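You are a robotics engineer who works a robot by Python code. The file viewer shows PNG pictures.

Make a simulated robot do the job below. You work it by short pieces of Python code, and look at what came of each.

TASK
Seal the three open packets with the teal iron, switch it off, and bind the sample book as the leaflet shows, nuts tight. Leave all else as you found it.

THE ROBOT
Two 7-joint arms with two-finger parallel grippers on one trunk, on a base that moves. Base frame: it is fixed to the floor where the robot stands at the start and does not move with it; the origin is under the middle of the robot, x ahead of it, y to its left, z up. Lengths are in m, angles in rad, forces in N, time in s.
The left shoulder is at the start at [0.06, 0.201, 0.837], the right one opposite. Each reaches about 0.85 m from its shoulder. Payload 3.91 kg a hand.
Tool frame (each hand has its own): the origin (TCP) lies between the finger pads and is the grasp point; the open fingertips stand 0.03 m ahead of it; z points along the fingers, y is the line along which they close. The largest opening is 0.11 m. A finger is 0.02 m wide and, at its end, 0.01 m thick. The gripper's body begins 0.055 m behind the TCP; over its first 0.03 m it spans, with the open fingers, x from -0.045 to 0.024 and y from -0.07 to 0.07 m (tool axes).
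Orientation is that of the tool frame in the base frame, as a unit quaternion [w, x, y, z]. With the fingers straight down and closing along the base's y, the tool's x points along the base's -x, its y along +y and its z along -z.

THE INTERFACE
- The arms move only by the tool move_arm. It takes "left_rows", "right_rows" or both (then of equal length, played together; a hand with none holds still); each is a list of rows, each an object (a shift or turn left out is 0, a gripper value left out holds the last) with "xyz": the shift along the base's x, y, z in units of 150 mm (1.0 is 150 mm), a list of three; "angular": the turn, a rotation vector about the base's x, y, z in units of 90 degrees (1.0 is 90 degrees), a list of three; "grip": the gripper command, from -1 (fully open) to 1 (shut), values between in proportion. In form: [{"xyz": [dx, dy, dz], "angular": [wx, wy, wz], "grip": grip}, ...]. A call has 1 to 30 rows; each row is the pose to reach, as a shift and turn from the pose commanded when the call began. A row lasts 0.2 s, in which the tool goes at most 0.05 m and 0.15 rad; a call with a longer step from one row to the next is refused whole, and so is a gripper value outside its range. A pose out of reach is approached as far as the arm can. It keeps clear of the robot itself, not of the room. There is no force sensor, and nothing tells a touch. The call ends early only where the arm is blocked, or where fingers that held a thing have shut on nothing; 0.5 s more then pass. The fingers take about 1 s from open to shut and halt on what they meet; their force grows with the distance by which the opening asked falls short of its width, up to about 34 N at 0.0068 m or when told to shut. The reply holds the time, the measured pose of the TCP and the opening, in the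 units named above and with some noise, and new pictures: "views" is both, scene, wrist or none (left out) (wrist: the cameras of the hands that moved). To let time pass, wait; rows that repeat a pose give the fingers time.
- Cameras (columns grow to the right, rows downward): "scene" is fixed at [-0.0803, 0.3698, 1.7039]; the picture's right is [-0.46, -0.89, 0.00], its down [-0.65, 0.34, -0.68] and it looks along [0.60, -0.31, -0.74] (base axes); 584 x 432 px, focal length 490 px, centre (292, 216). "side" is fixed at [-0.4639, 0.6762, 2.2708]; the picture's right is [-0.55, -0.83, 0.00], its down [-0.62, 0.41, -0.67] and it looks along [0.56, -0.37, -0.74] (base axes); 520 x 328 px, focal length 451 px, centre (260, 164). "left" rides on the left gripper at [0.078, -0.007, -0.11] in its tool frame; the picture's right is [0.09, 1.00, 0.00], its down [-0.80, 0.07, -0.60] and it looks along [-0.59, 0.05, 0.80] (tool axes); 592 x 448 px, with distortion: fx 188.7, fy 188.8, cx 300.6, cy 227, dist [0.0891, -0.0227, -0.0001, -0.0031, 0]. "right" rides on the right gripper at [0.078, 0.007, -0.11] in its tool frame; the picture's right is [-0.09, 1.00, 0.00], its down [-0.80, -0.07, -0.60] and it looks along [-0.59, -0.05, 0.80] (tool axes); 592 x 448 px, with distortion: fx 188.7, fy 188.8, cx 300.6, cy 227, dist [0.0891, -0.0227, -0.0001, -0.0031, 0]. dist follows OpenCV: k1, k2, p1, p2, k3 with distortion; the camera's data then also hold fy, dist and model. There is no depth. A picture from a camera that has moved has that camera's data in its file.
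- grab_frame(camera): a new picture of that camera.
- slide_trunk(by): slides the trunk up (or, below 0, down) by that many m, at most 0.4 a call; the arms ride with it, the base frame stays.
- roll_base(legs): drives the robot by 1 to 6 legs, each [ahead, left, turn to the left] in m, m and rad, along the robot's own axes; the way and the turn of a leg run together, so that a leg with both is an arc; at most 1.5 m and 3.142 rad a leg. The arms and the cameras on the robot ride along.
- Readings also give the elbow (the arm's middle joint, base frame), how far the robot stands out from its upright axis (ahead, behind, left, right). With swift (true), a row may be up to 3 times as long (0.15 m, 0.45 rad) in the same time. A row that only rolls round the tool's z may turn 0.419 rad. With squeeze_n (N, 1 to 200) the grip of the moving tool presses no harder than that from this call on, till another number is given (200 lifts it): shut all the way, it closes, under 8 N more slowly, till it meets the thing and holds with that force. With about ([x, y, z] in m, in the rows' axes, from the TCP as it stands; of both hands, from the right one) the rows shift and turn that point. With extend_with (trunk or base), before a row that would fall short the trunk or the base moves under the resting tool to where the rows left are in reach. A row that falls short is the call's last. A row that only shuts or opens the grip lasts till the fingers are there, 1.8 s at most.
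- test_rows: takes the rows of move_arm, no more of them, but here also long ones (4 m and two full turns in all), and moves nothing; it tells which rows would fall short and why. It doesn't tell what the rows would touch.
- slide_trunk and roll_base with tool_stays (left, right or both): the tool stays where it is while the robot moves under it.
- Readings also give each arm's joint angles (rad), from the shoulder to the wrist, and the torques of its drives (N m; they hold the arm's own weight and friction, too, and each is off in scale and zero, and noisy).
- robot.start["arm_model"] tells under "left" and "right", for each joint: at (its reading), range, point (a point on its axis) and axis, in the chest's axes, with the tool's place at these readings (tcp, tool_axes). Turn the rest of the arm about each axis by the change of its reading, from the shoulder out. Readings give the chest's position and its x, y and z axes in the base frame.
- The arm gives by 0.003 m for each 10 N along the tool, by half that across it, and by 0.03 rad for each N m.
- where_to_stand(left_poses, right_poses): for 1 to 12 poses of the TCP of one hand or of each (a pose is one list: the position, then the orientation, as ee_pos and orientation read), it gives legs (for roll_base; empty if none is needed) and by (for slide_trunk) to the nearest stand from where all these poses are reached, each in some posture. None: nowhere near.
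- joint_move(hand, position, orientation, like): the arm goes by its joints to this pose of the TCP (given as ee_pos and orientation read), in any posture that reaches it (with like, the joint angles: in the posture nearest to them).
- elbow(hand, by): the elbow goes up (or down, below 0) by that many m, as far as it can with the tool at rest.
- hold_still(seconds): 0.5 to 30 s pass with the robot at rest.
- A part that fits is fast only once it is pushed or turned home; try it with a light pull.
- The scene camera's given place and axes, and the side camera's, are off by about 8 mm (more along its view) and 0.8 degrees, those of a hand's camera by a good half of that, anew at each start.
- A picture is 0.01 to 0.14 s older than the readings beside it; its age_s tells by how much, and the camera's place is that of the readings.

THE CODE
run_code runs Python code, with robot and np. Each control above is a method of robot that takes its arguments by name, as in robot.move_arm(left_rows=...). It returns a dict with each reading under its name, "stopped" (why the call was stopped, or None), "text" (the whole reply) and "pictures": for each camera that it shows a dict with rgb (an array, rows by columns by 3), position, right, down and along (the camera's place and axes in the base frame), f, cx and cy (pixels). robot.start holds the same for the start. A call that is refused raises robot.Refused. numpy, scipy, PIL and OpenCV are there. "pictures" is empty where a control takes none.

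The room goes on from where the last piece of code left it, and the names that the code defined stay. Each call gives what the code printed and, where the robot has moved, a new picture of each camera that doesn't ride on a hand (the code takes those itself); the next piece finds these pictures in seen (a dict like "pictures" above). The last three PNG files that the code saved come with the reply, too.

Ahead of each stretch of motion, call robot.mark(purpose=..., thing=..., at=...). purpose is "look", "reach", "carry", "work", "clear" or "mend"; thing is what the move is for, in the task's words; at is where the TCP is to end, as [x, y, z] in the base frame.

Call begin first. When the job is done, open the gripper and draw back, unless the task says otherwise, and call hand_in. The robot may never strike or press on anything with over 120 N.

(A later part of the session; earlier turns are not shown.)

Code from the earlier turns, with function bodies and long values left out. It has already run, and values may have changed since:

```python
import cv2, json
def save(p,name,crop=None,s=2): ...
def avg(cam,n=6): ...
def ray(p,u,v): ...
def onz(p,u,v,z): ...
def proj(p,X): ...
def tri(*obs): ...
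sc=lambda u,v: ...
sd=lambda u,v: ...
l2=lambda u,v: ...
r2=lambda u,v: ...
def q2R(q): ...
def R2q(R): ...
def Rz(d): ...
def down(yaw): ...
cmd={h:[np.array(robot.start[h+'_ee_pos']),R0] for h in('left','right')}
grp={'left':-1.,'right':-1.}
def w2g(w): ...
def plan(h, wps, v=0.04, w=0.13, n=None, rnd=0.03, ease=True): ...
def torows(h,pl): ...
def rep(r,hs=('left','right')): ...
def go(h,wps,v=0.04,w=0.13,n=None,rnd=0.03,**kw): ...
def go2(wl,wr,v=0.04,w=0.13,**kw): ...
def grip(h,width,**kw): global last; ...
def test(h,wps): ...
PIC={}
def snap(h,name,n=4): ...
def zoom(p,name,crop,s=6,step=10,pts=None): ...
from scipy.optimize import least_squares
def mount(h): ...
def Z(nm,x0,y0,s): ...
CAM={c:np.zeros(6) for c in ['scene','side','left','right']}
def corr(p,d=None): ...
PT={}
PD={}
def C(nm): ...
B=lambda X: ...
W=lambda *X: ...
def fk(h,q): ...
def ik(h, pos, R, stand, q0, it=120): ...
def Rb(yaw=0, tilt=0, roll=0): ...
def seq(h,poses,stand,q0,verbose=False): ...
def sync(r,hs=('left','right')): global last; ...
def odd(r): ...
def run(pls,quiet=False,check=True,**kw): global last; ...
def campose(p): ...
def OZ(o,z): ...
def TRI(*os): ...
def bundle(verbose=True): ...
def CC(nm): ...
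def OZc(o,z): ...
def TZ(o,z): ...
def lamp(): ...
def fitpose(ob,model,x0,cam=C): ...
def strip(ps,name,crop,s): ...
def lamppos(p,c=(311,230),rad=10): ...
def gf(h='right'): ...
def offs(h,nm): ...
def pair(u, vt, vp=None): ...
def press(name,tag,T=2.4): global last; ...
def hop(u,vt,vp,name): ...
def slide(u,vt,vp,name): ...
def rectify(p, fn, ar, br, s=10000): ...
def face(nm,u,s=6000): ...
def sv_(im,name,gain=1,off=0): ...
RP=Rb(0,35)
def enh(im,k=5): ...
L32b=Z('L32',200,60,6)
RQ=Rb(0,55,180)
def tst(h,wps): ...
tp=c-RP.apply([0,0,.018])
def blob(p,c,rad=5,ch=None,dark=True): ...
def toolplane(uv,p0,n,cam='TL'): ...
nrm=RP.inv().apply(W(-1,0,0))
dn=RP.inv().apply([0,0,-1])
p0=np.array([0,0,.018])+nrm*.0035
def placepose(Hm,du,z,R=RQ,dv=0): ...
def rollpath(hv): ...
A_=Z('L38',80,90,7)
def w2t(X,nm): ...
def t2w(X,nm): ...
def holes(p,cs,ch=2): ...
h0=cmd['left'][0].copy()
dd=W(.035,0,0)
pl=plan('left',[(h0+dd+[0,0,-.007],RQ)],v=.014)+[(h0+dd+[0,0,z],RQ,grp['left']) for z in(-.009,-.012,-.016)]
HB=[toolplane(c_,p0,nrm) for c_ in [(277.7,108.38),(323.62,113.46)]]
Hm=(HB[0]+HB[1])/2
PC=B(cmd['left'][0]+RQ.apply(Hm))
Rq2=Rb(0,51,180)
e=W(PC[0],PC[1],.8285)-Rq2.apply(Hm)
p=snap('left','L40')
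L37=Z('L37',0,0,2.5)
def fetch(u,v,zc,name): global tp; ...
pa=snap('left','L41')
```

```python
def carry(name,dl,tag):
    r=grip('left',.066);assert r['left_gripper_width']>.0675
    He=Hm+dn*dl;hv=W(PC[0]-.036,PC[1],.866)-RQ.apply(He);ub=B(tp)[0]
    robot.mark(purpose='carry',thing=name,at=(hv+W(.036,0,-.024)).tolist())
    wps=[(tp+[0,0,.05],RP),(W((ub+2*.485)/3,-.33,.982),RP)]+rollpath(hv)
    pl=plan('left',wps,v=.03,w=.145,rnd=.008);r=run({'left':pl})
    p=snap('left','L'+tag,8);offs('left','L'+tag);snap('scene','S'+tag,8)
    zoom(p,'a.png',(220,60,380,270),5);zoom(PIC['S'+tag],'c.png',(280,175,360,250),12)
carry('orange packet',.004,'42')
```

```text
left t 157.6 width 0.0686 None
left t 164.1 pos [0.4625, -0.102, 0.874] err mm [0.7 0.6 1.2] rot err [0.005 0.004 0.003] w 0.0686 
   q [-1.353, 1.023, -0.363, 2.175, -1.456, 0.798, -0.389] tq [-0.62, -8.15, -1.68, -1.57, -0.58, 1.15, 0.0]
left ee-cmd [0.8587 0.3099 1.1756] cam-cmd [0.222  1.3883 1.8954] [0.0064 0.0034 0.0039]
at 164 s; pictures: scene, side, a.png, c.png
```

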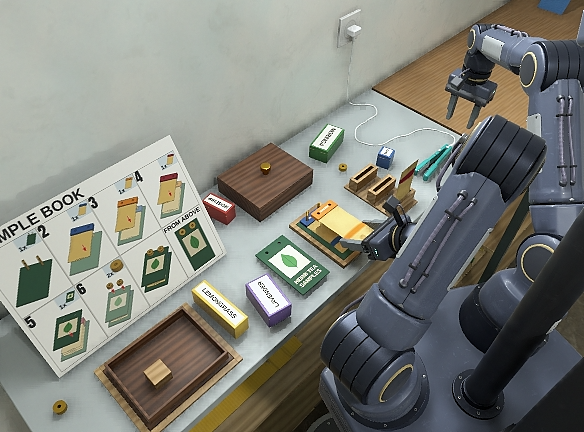

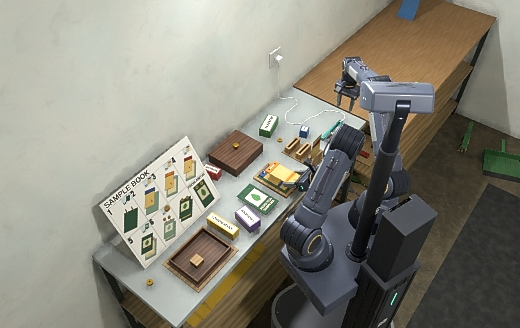

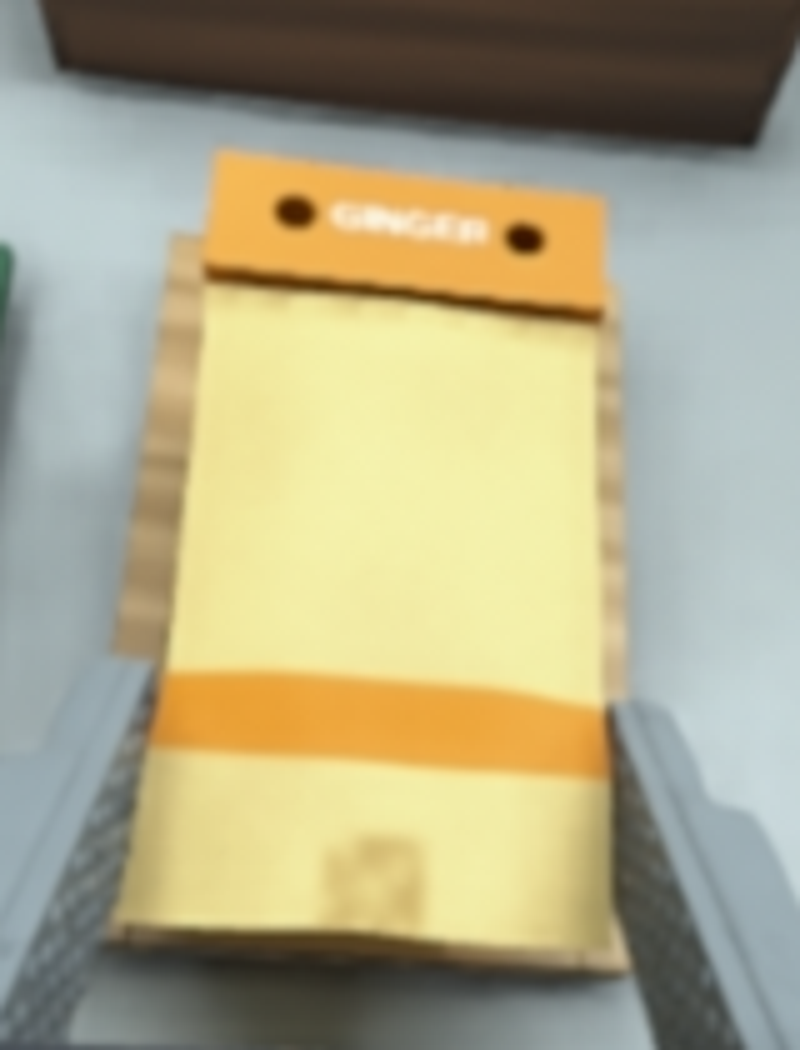

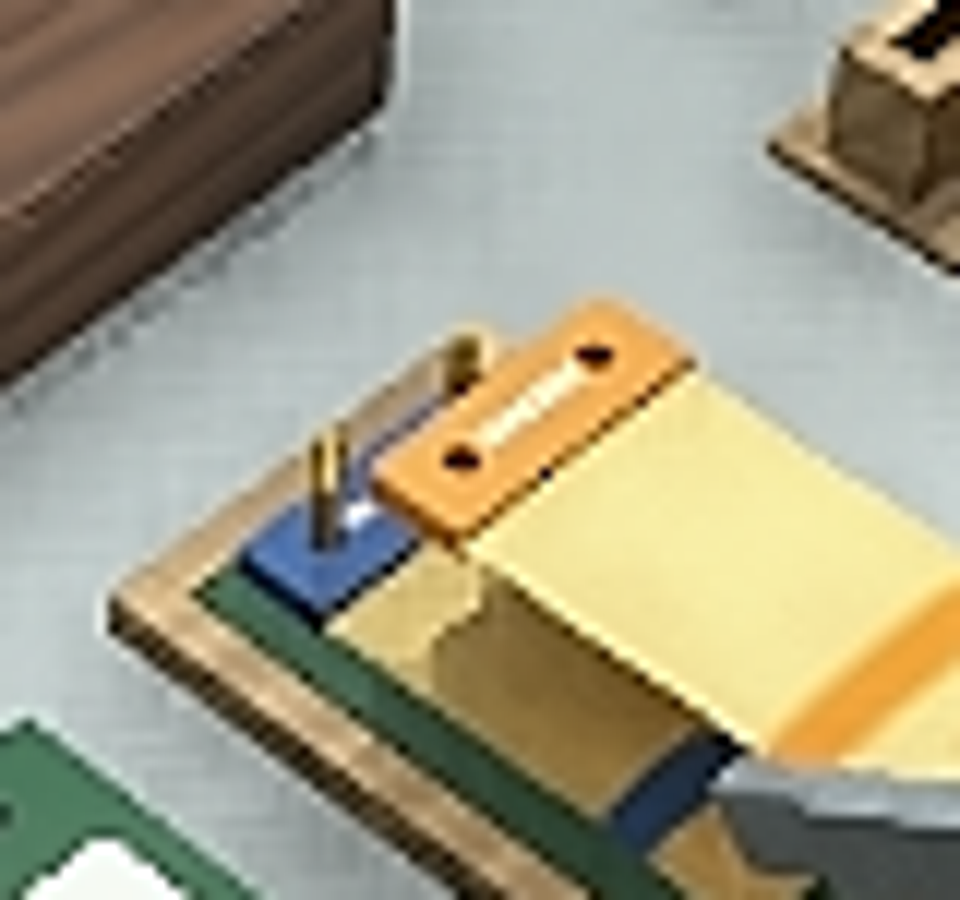

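```python
def gray(p): return np.clip(np.asarray(p['rgb']).mean(2),0,255).astype(np.float32)
def match(g0,g1,uv0,uv1,r=6,sr=4):
    S=5;T=cv2.resize(cv2.getRectSubPix(g0,(2*r+1,2*r+1),tuple(map(float,uv0))),None,fx=S,fy=S,interpolation=cv2.INTER_CUBIC)
    c=np.round(uv1);I=cv2.resize(cv2.getRectSubPix(g1,(2*(r+sr)+1,2*(r+sr)+1),tuple(map(float,c))),None,fx=S,fy=S,interpolation=cv2.INTER_CUBIC)
    m=cv2.matchTemplate(I,T,cv2.TM_CCOEFF_NORMED);_,sc_,_,l=cv2.minMaxLoc(m);return c+np.array(l)/S-sr,sc_
def register(nm,ref='L38',names=('covFL','covFR','covNL','covNR','covhL','covhR','jigFL','nut2','rackFL','rackNL','rackNR','hOFL','hBFL','hBNL','hBNR','hRFL','hRNL')):
    g0,g1=gray(PIC[ref]),gray(PIC[nm]);X=[];U=[];PD[nm]=np.zeros(6)
    for n in names:
        uv,s_=match(g0,g1,proj(C(ref),PT[n])[0],proj(C(nm),PT[n])[0])
        if s_>.93: X.append(PT[n]);U.append(uv)
    X=np.array(X);U=np.array(U)
    f=lambda d:np.r_[((proj(corr(PIC[nm],CAM[PIC[nm]['cam']]+d),X)-U)/.2).ravel(),d/np.r_[[.0012]*3,[.002]*3]]
    s=least_squares(f,np.zeros(6),x_scale=.001,loss='soft_l1');PD[nm]=s.x;print(len(X),'marks, rms px',np.sqrt((s.fun[:-6]**2).mean())*.2,s.x)
def findholes(tag,cl,cs,ch):
    hl=[blob(PIC['L'+tag],c_,5.5,ch)[0] for c_ in cl];hs_=[blob(PIC['S'+tag],c_,2.6,ch)[0] for c_ in cs];print(hl,hs_)
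    def f(x):
        X=x.reshape(2,3);return np.r_[((proj(C('L'+tag),X)-hl)/.15).ravel(),((proj(C('S'+tag),X)-hs_)/.3).ravel(),(np.linalg.norm(X[0]-X[1])-.04)/.0001,(X[0,2]-X[1,2])/.0006]
    s=least_squares(f,np.r_[PT['bhL'],PT['bhR']],x_scale=.001);X=s.x.reshape(2,3);print(B(X),np.round(s.fun,1));return X
register('L42');print('tcp',B(t2w(np.zeros(3),'L42')),B(cmd['left'][0]))
Xh=findholes('42',[(278.5,102),(324.5,107)],[(318,212.8),(329,204)],0)
register('L39');print('blue holes when entered',B(t2w(w2t(PT['bhL'],'L38'),'L39')),B(t2w(w2t(PT['bhR'],'L38'),'L39')))
register('L40');L40=Z('L40',220,60,4.5);print(OZ(L40(978-720,113),.849),OZ(L40(1214-720,143),.849))
```

```text
17 marks, rms px 0.17654432642107282 [0.0017 0.0002 0.0008 0.0016 0.0012 0.001 ]
tcp [ 0.4051 -0.2456  0.8741] [ 0.4045 -0.2452  0.8728]
[array([278.594, 101.96 ]), array([324.4346, 107.3921])] [array([318.    , 212.7624]), array([329.0159, 204.1932])]
[[ 0.5194 -0.2251  0.8685]
 [ 0.5198 -0.2651  0.8683]] [ 0.1 -0.1  0.2 -0.1 -0.3  1.1  0.3  0.8 -0.1  0.3]
14 marks, rms px 0.380858233067898 [ 0.0014 -0.      0.001   0.0016 -0.0027 -0.0001]
blue holes when entered [ 0.5527 -0.2253  0.8502] [ 0.553  -0.2653  0.8503]
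8 marks, rms px 0.6166247632631063 [ 0.0006  0.0006  0.0003  0.0037 -0.0004 -0.0003]
[ 0.5532 -0.2249  0.849 ] [ 0.5534 -0.2649  0.849 ]
at 164 s; pictures: none, as the robot has not moved
```

```python
def thread(du,dv,dz=0):
    h0=cmd['left'][0].copy()+W(du,dv,dz);R=cmd['left'][1]
    pl=plan('left',[(h0+[0,0,-.007],R)],v=.014)+[(h0+[0,0,z],R,grp['left']) for z in(-.009,-.012,-.016,-.021,-.025)]
    return run({'left':pl})
r=thread(.0335,.001)
p=snap('left','L43');strip([PIC['L42'],p],'a.png',(250,70,350,150),7);zoom(snap('scene','S43',6),'c.png',(280,175,360,250),8)
```

```text
left t 166.2 pos [0.492, -0.0908, 0.8494] err mm [-1.2  0.1  1.6] rot err [0.007 0.    0.003] w 0.0687 
   q [-1.274, 1.11, -0.408, 2.142, -1.6, 0.747, -0.286] tq [-1.57, -8.46, -1.43, -1.24, -0.44, 0.42, 0.04]
at 166 s; pictures: scene, side, a.png, c.png
```

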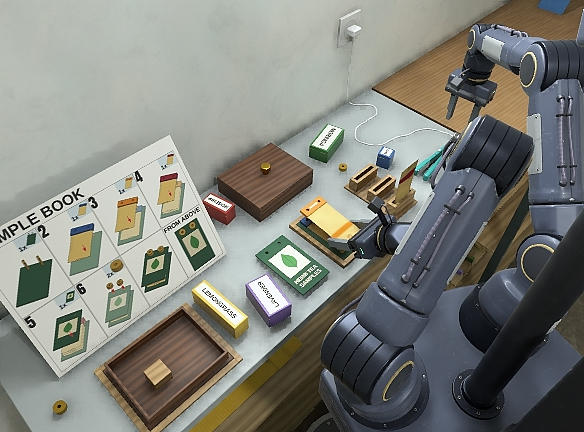

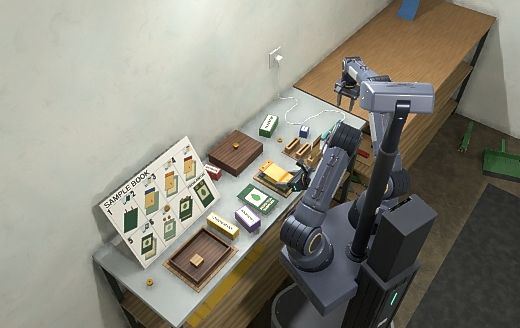

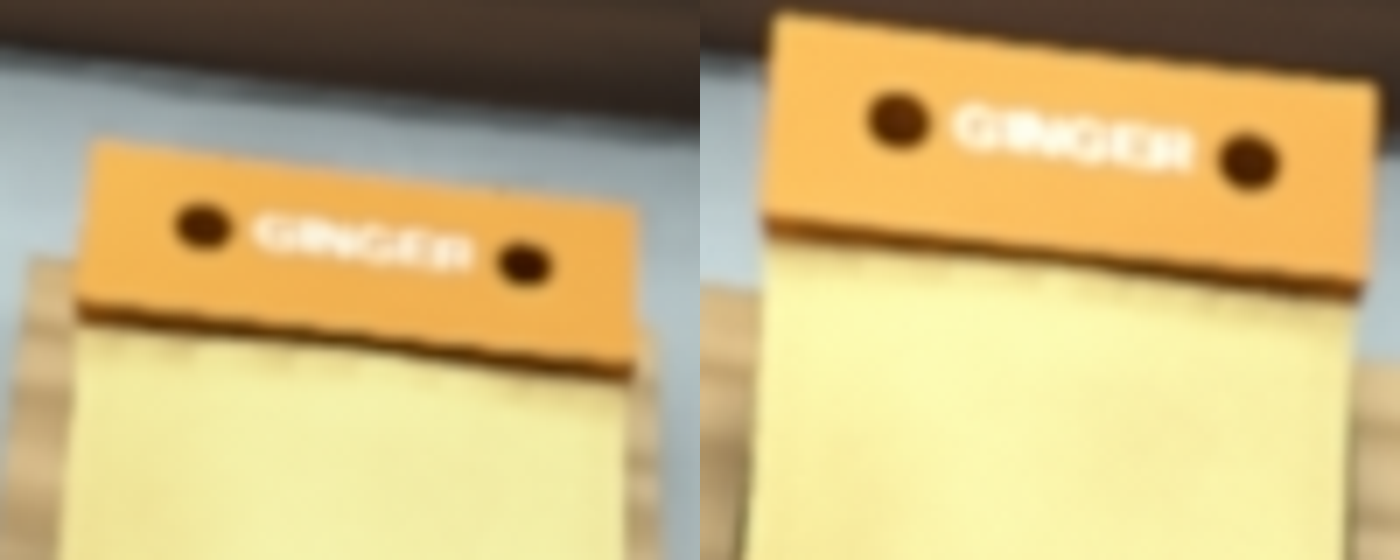

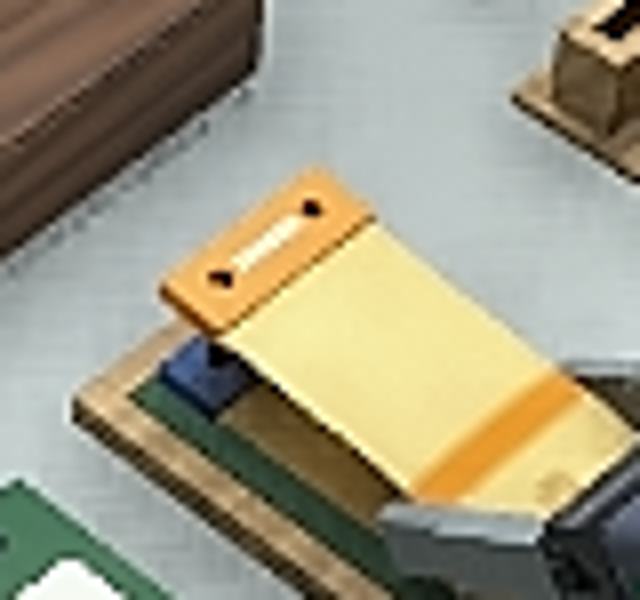

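```python
register('L43','L39');print('tcp',B(t2w(np.zeros(3),'L43')),B(cmd['left'][0]))
Xh=findholes('43',[(278,87),(328,93)],[(307,209.3),(318.5,200.6)],0)
strip([PIC['L42'],PIC['L43']],'a.png',(220,60,380,270),4.5);strip([PIC['S39'],PIC['S43']],'b.png',(292,190,332,230),18)
```

```text
14 marks, rms px 0.3998284625122768 [ 0.0017  0.0004  0.0011 -0.0009  0.0007 -0.0009]
tcp [ 0.4376 -0.244   0.8502] [ 0.438  -0.2442  0.8478]
[array([277.8775,  86.8629]), array([327.9247,  92.8179])] [array([307.237 , 209.2891]), array([318.4524, 200.5476])]
[[ 0.5509 -0.2232  0.8582]
 [ 0.5513 -0.2632  0.8583]] [ 0.4 -0.1 -0.3 -0.2  0.3  0.5  0.3  1.3  0.3 -0.1]
at 166 s; pictures: a.png, b.png
```

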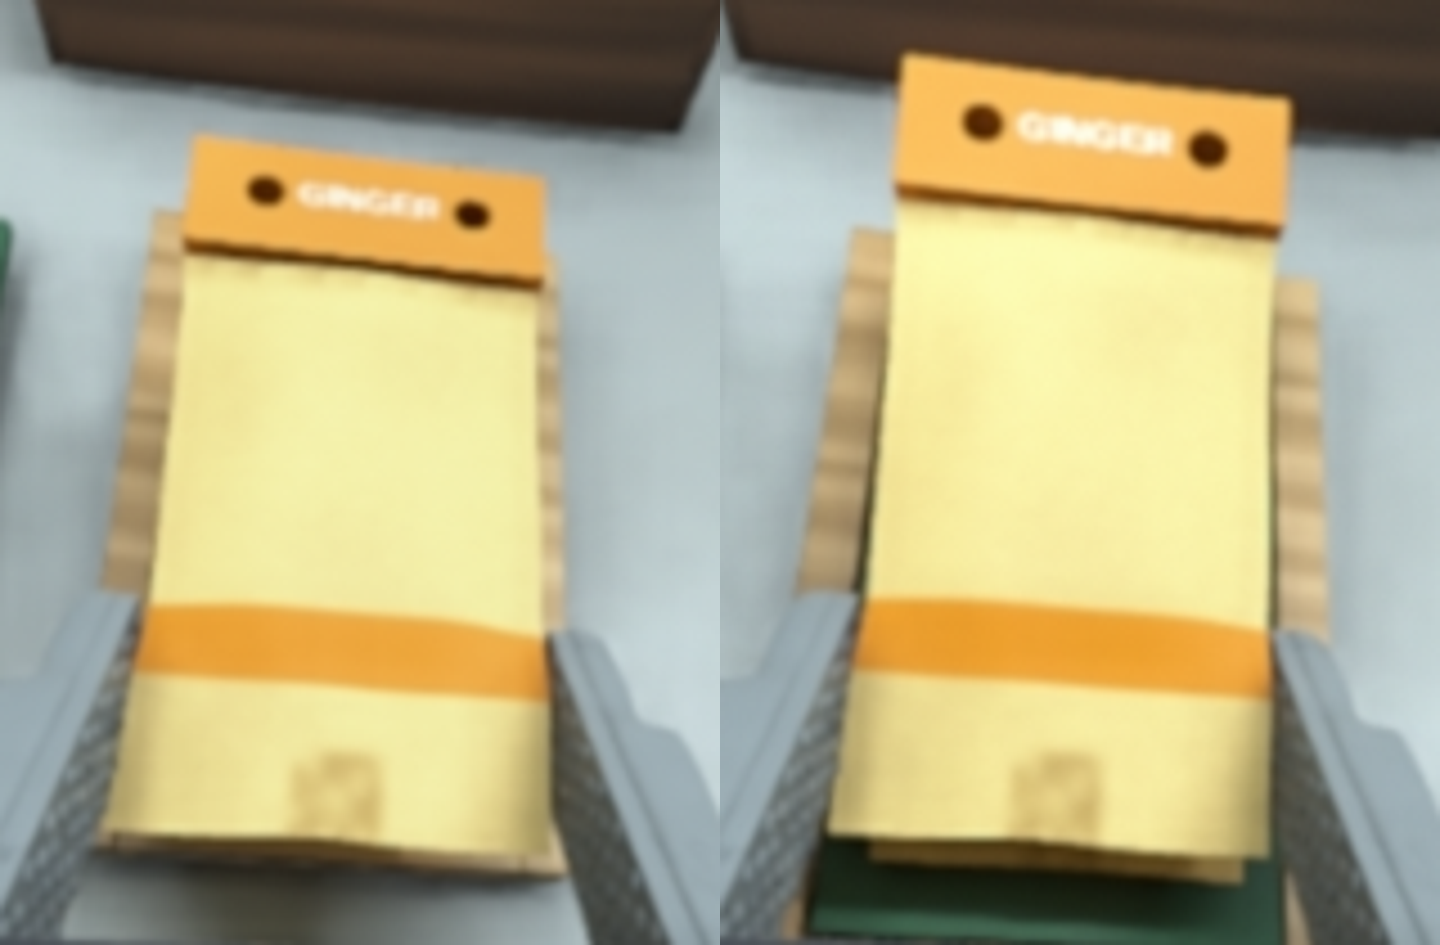

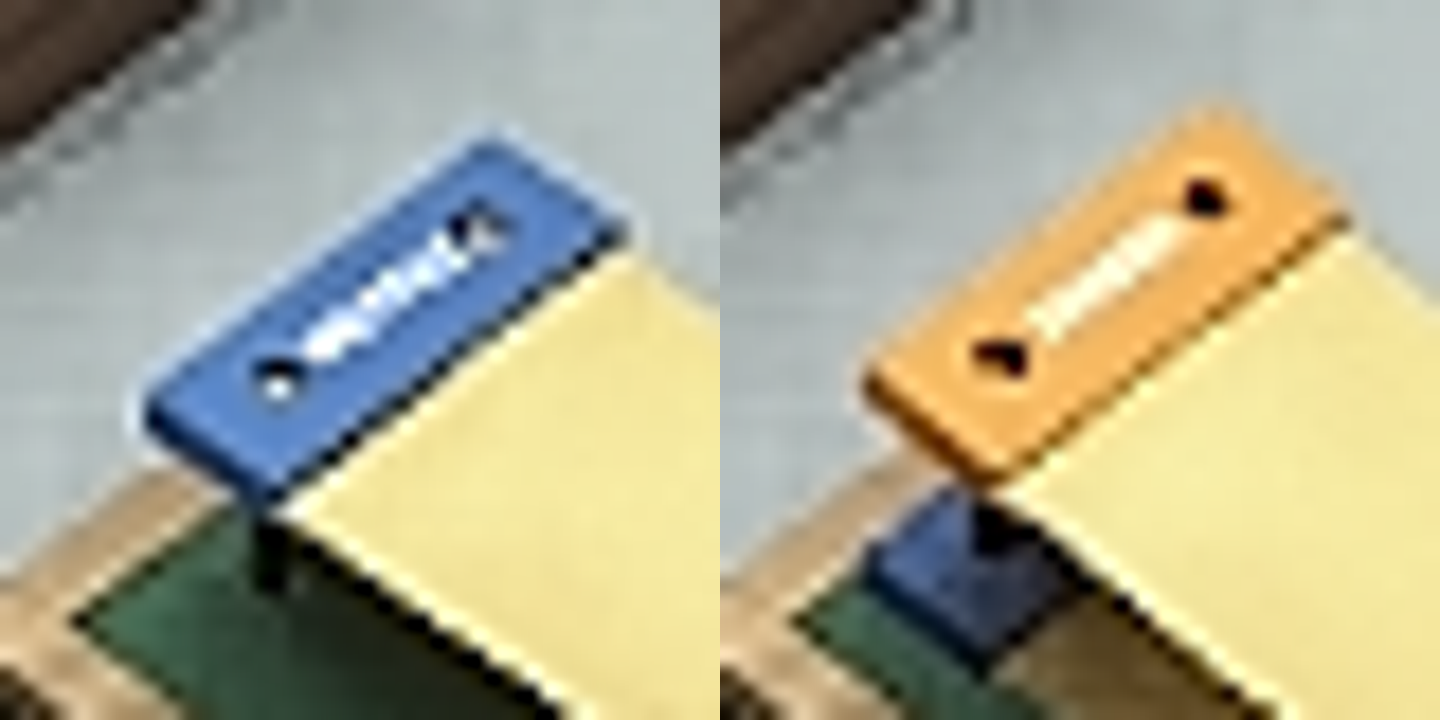

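```python
hb=w2t(Xh.mean(0)+W(.001,0,-.0075),'L43')
pv=cmd['left'][0]+RQ.apply(hb)+W(.0008,-.0017,0);Rq3=Rb(0,47.5,180)
robot.mark(purpose='mend',thing="orange packet",at=(pv+[0,0,-.008]-Rq3.apply(hb)).tolist())
pl=[(pv+[0,0,z]-Rb(0,t,180).apply(hb),Rb(0,t,180),grp['left']) for z,t in [(.002,52.5),(.003,50),(.003,47.5),(.001,47.5),(-.002,47.5),(-.006,47.5)]]
r=run({'left':pl})
p=snap('left','L44');strip([PIC['L43'],p],'a.png',(250,65,350,145),7);zoom(snap('scene','S44',6),'c.png',(280,175,360,250),8)
```

```text
left t 167.9 pos [0.4955, -0.0915, 0.8569] err mm [0.1 0.4 0.1] rot err [0.005 0.004 0.001] w 0.0686 
   q [-1.215, 0.998, -0.407, 2.133, -1.511, 0.644, -0.485] tq [-1.47, -8.36, -1.44, -2.65, -0.52, 0.89, 0.04]
at 168 s; pictures: scene, side, a.png, c.png
```

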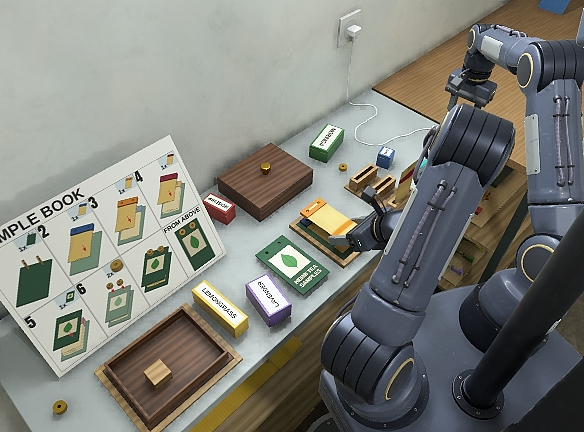

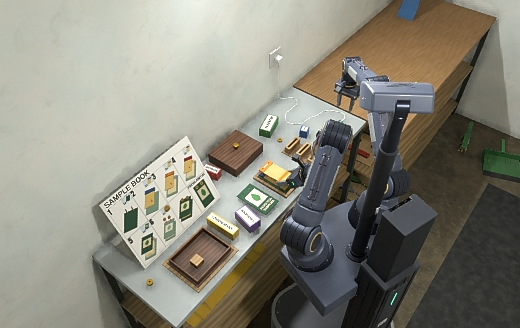

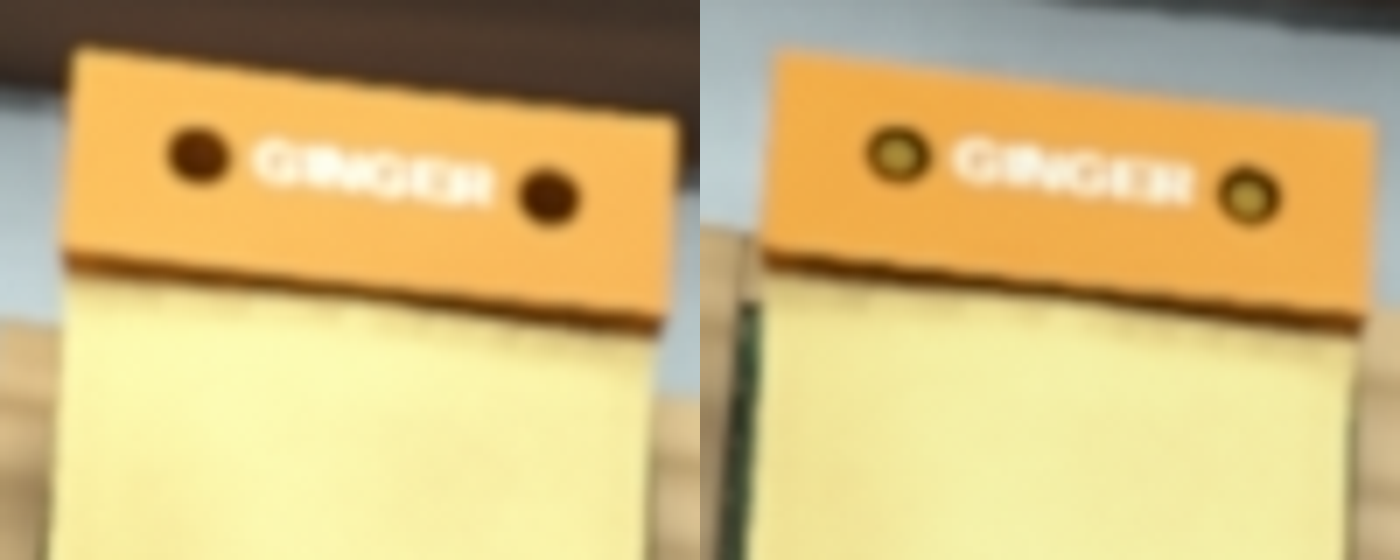

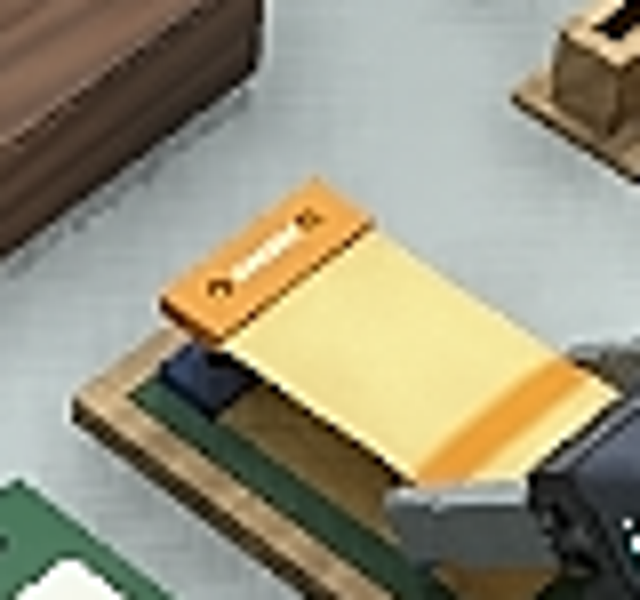

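```python
e=cmd['left'][0]+[0,0,-.011]
robot.mark(purpose='carry',thing="orange packet",at=e.tolist())
r=go('left',[(e,None)],n=3)
pa=gf('left');grip('left',.086);gf('left')
p=snap('left','L45');strip([pa,p],'a.png',(220,50,380,270),4.5);zoom(snap('scene','S45',6),'c.png',(280,185,380,275),9)
```

```text
left t 168.7 pos [0.4948, -0.0914, 0.8462] err mm [-0.6  0.5  0.4] rot err [ 0.007 -0.001  0.002] w 0.069 
   q [-1.215, 1.042, -0.408, 2.128, -1.548, 0.641, -0.424] tq [-0.85, -8.34, -1.02, -2.72, -0.33, 0.33, -0.03]
left t 169.5 width 0.0859 None
at 170 s; pictures: scene, side, a.png, c.png
```

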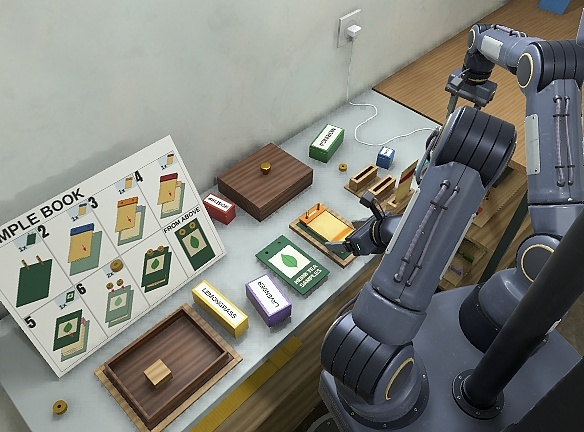

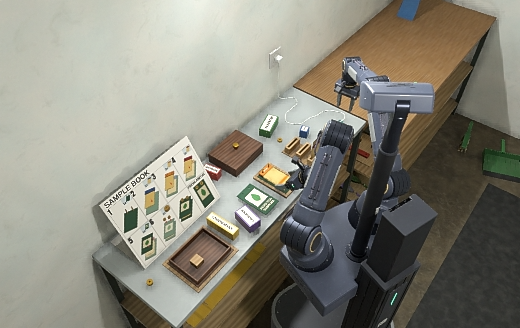

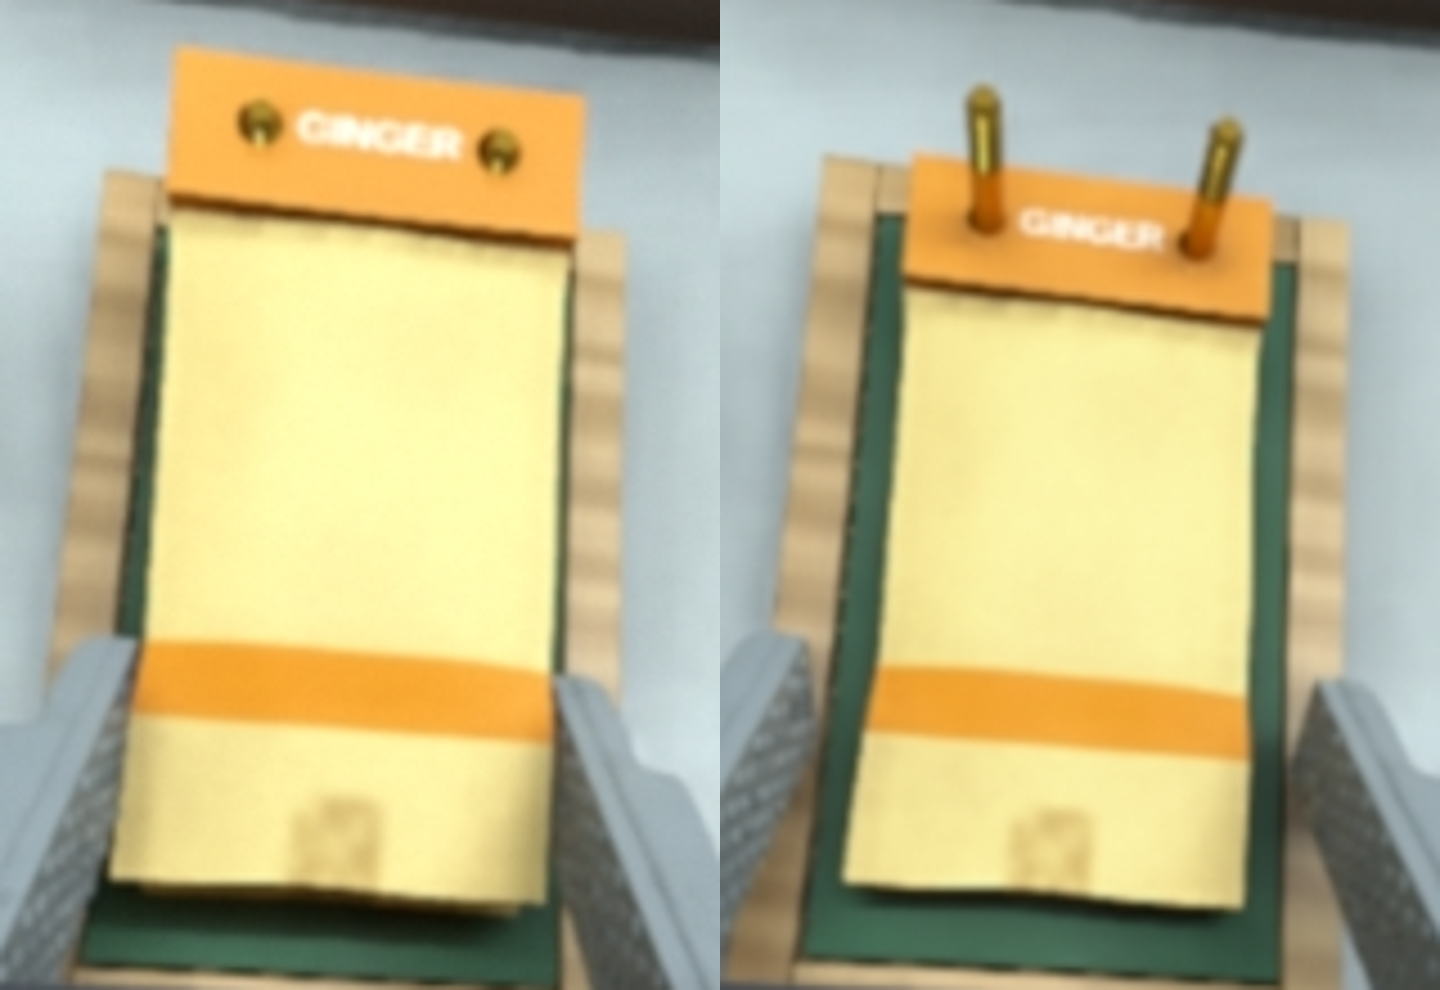

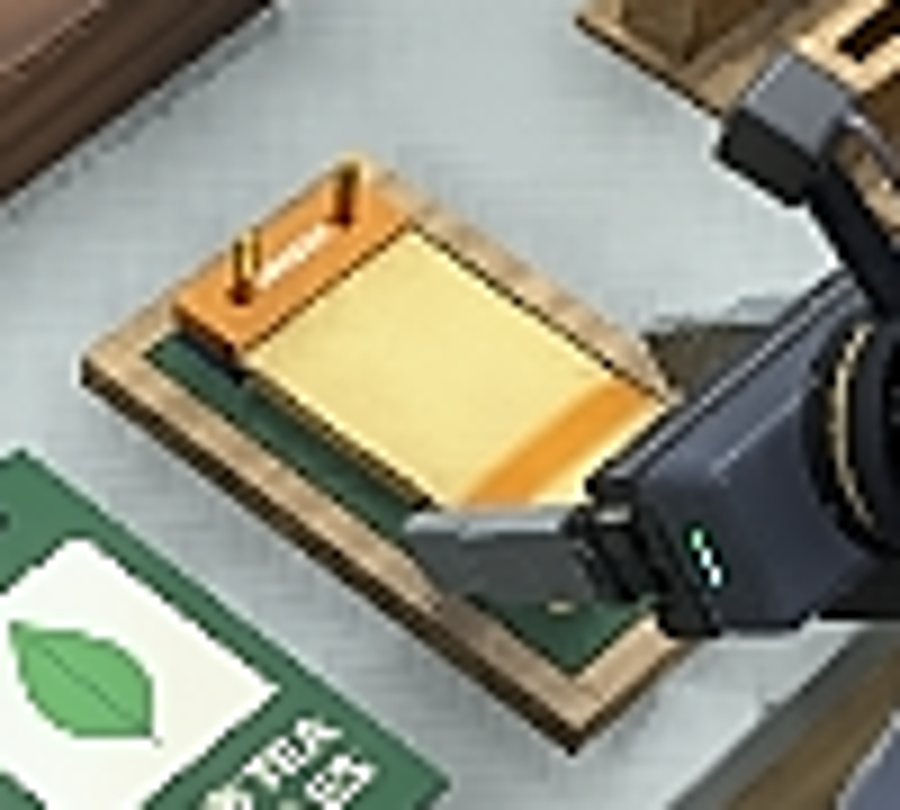

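```python
r=fetch(.4305,-.4385,.912,'red packet')
pa=snap('left','L46');offs('left','L46');zoom(pa,'a.png',(160,0,440,290),3)
```

```text
left t 175.2 pos [0.5386, -0.2807, 0.9262] err mm [ 0.  -0.1 -0.5] rot err [ 0.006 -0.003 -0.003] w 0.0859 
   q [-1.332, 1.173, -0.557, 1.347, -0.351, 0.876, 1.52] tq [-1.98, -12.42, -2.1, -6.16, -0.73, -0.07, -0.04]
left ee-cmd [-0.0042 -0.0641 -0.5447] cam-cmd [ 0.9095  1.0169 -0.4925] [ 0.0049 -0.003   0.0009]
at 175 s; pictures: scene, side, a.png
```

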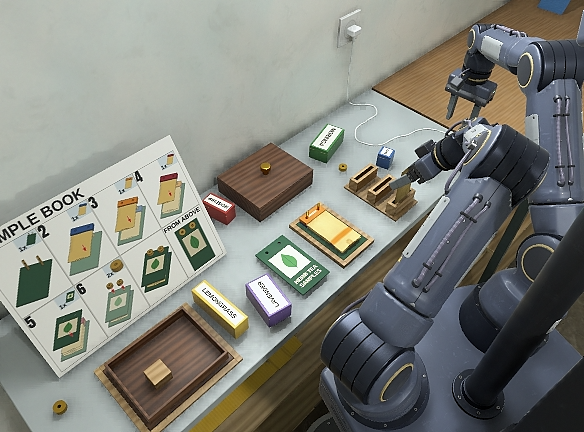

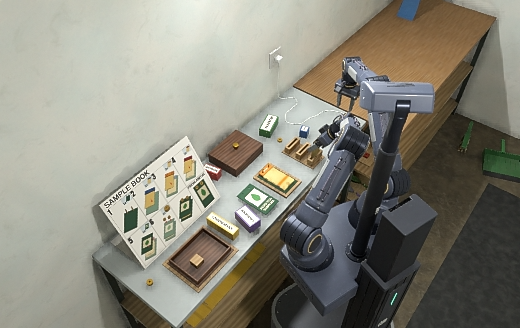

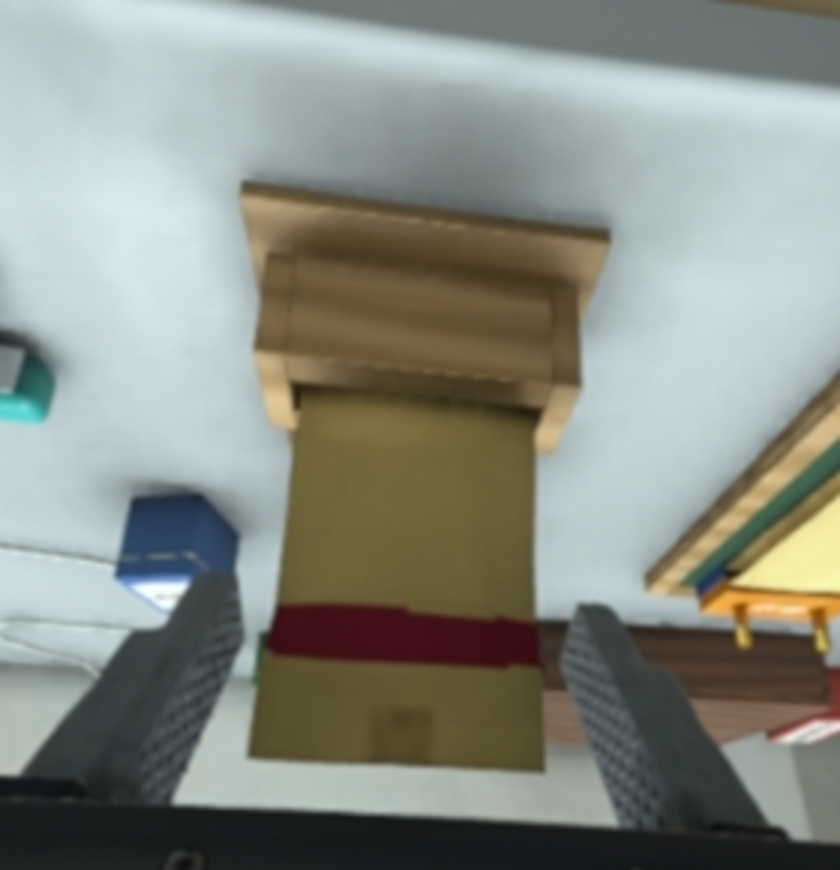

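```python
carry('red packet',0,'47')
register('L47');print('tcp',B(t2w(np.zeros(3),'L47')),B(cmd['left'][0]))
pr_=[t2w(h_,'L47') for h_ in HB]
Xh=findholes('47',[(277.7,108.4),(323.6,113.5)],proj(C('S47'),np.array(pr_)),0)
```

```text
left t 176.2 width 0.0687 None
left t 182.6 pos [0.4643, -0.1015, 0.8734] err mm [-1.3 -0.2  0.6] rot err [0.002 0.002 0.001] w 0.0687 
   q [-1.354, 1.025, -0.377, 2.18, -1.475, 0.782, -0.375] tq [-0.75, -8.74, -2.0, -1.65, -0.57, 1.1, 0.03]
left ee-cmd [-1.2761  0.2064  0.5756] cam-cmd [-0.4315  1.9023  0.6944] [ 0.0021  0.0018 -0.0002]
17 marks, rms px 0.14924251089670493 [ 0.0014 -0.0002  0.      0.0002  0.0015 -0.0005]
tcp [ 0.4083 -0.2449  0.8737] [ 0.4085 -0.2452  0.8728]
[array([277.4153, 108.7755]), array([323.4609, 113.8883])] [array([318.3636, 214.3282]), array([329.5747, 205.4751])]
[[ 0.5167 -0.2241  0.8667]
 [ 0.5172 -0.2641  0.8667]] [ 0.2 -0.1 -0.2 -0.1  0.2  0.3  0.2  0.6  0.2 -0.1]
at 183 s; pictures: scene, side, a.png, c.png
```

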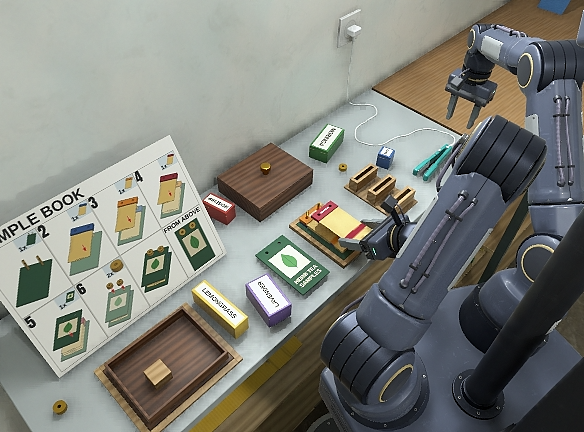

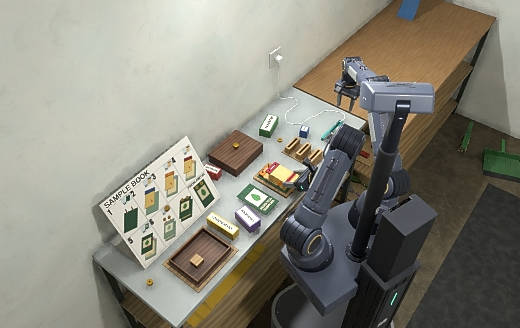

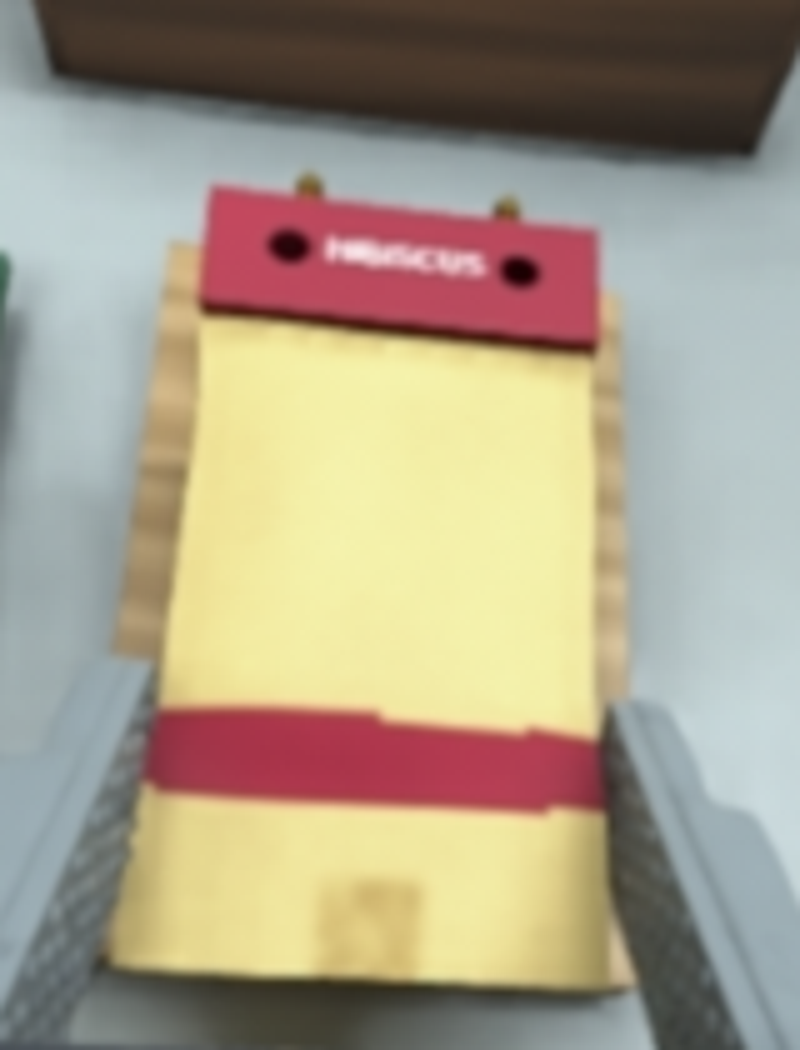

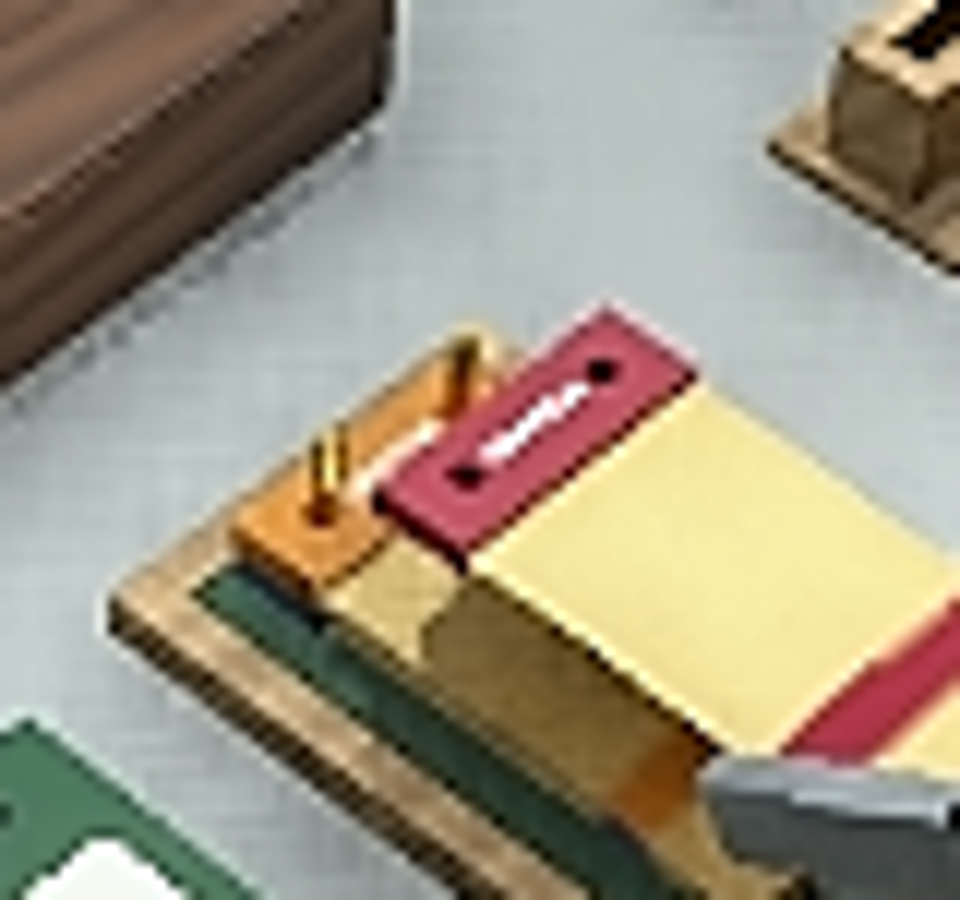

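```python
def thread(du,dv,zs):
    h0=cmd['left'][0].copy()+W(du,dv,0);R=cmd['left'][1]
    pl=plan('left',[(h0+[0,0,zs[0]],R)],v=.014)+[(h0+[0,0,z],R,grp['left']) for z in zs[1:]]
    return run({'left':pl})
r=thread(.0363,-.0007,[-.003,-.006,-.010,-.014,-.017])
p=snap('left','L48');strip([PIC['L47'],p],'a.png',(250,70,350,150),7)
```

```text
left t 184.6 pos [0.5009, -0.0914, 0.856] err mm [ 0.7 -1.1  0.2] rot err [-0.001  0.003  0.002] w 0.0687 
   q [-1.267, 1.086, -0.428, 2.135, -1.606, 0.73, -0.314] tq [-1.67, -8.44, -1.59, -2.48, -0.33, 1.2, -0.04]
at 185 s; pictures: scene, side, a.png
```

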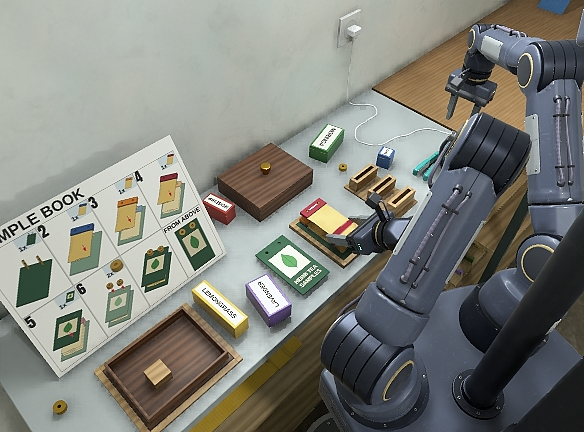

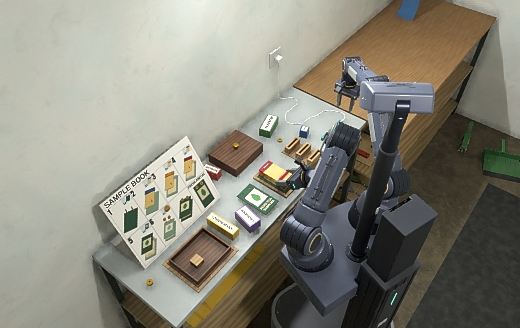

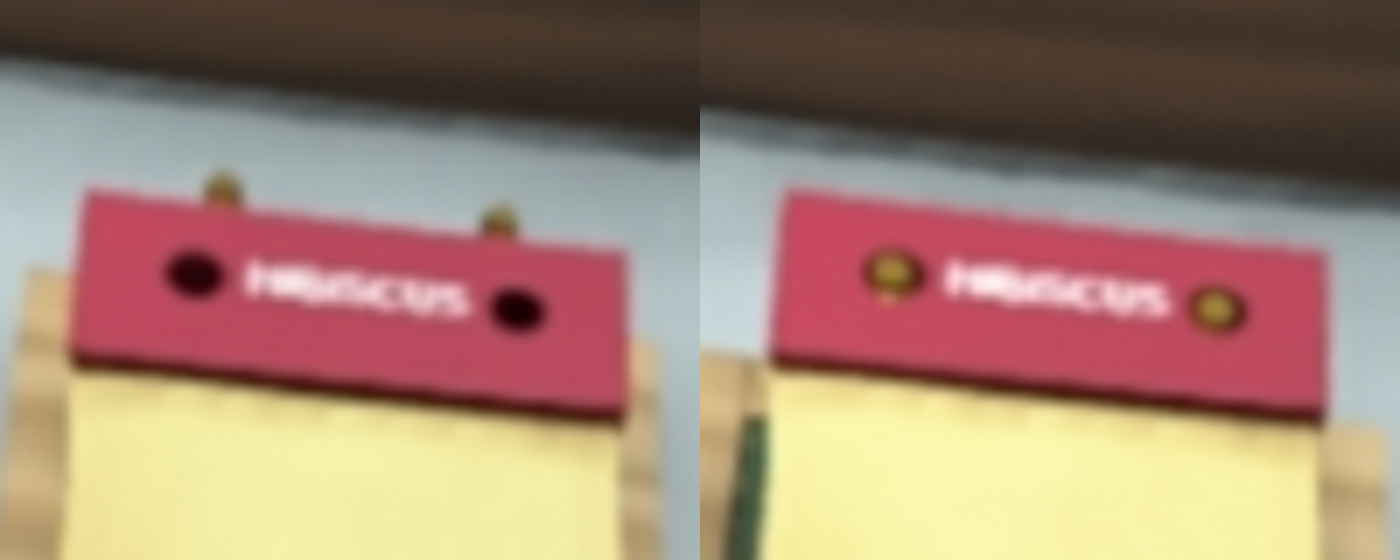

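```python
e=cmd['left'][0]+[0,0,-.007]
robot.mark(purpose='carry',thing="red packet",at=e.tolist())
r=go('left',[(e,None)],n=2)
pa=gf('left');grip('left',.104);gf('left')
p=snap('left','L49');strip([pa,p],'a.png',(220,50,380,270),4);zoom(snap('scene','S49',6),'c.png',(240,185,380,325),7)
print('lavender',OZ(A_(118,492),.801),OZ(('L38',33,242.5),.801),OZ(('L38',49,127),.86))
```

```text
left t 185.3 pos [0.5001, -0.0903, 0.849] err mm [-0.1  0.   0.2] rot err [0.002 0.002 0.001] w 0.0687 
   q [-1.262, 1.112, -0.424, 2.131, -1.623, 0.728, -0.284] tq [-1.09, -8.68, -1.67, -1.93, -0.26, 0.97, -0.02]
left t 186.3 width 0.1036 None
lavender [ 0.4916 -0.0391  0.801 ] [ 0.4024 -0.0202  0.801 ] [ 0.4781 -0.0613  0.86  ]
at 186 s; pictures: scene, side, a.png, c.png
```

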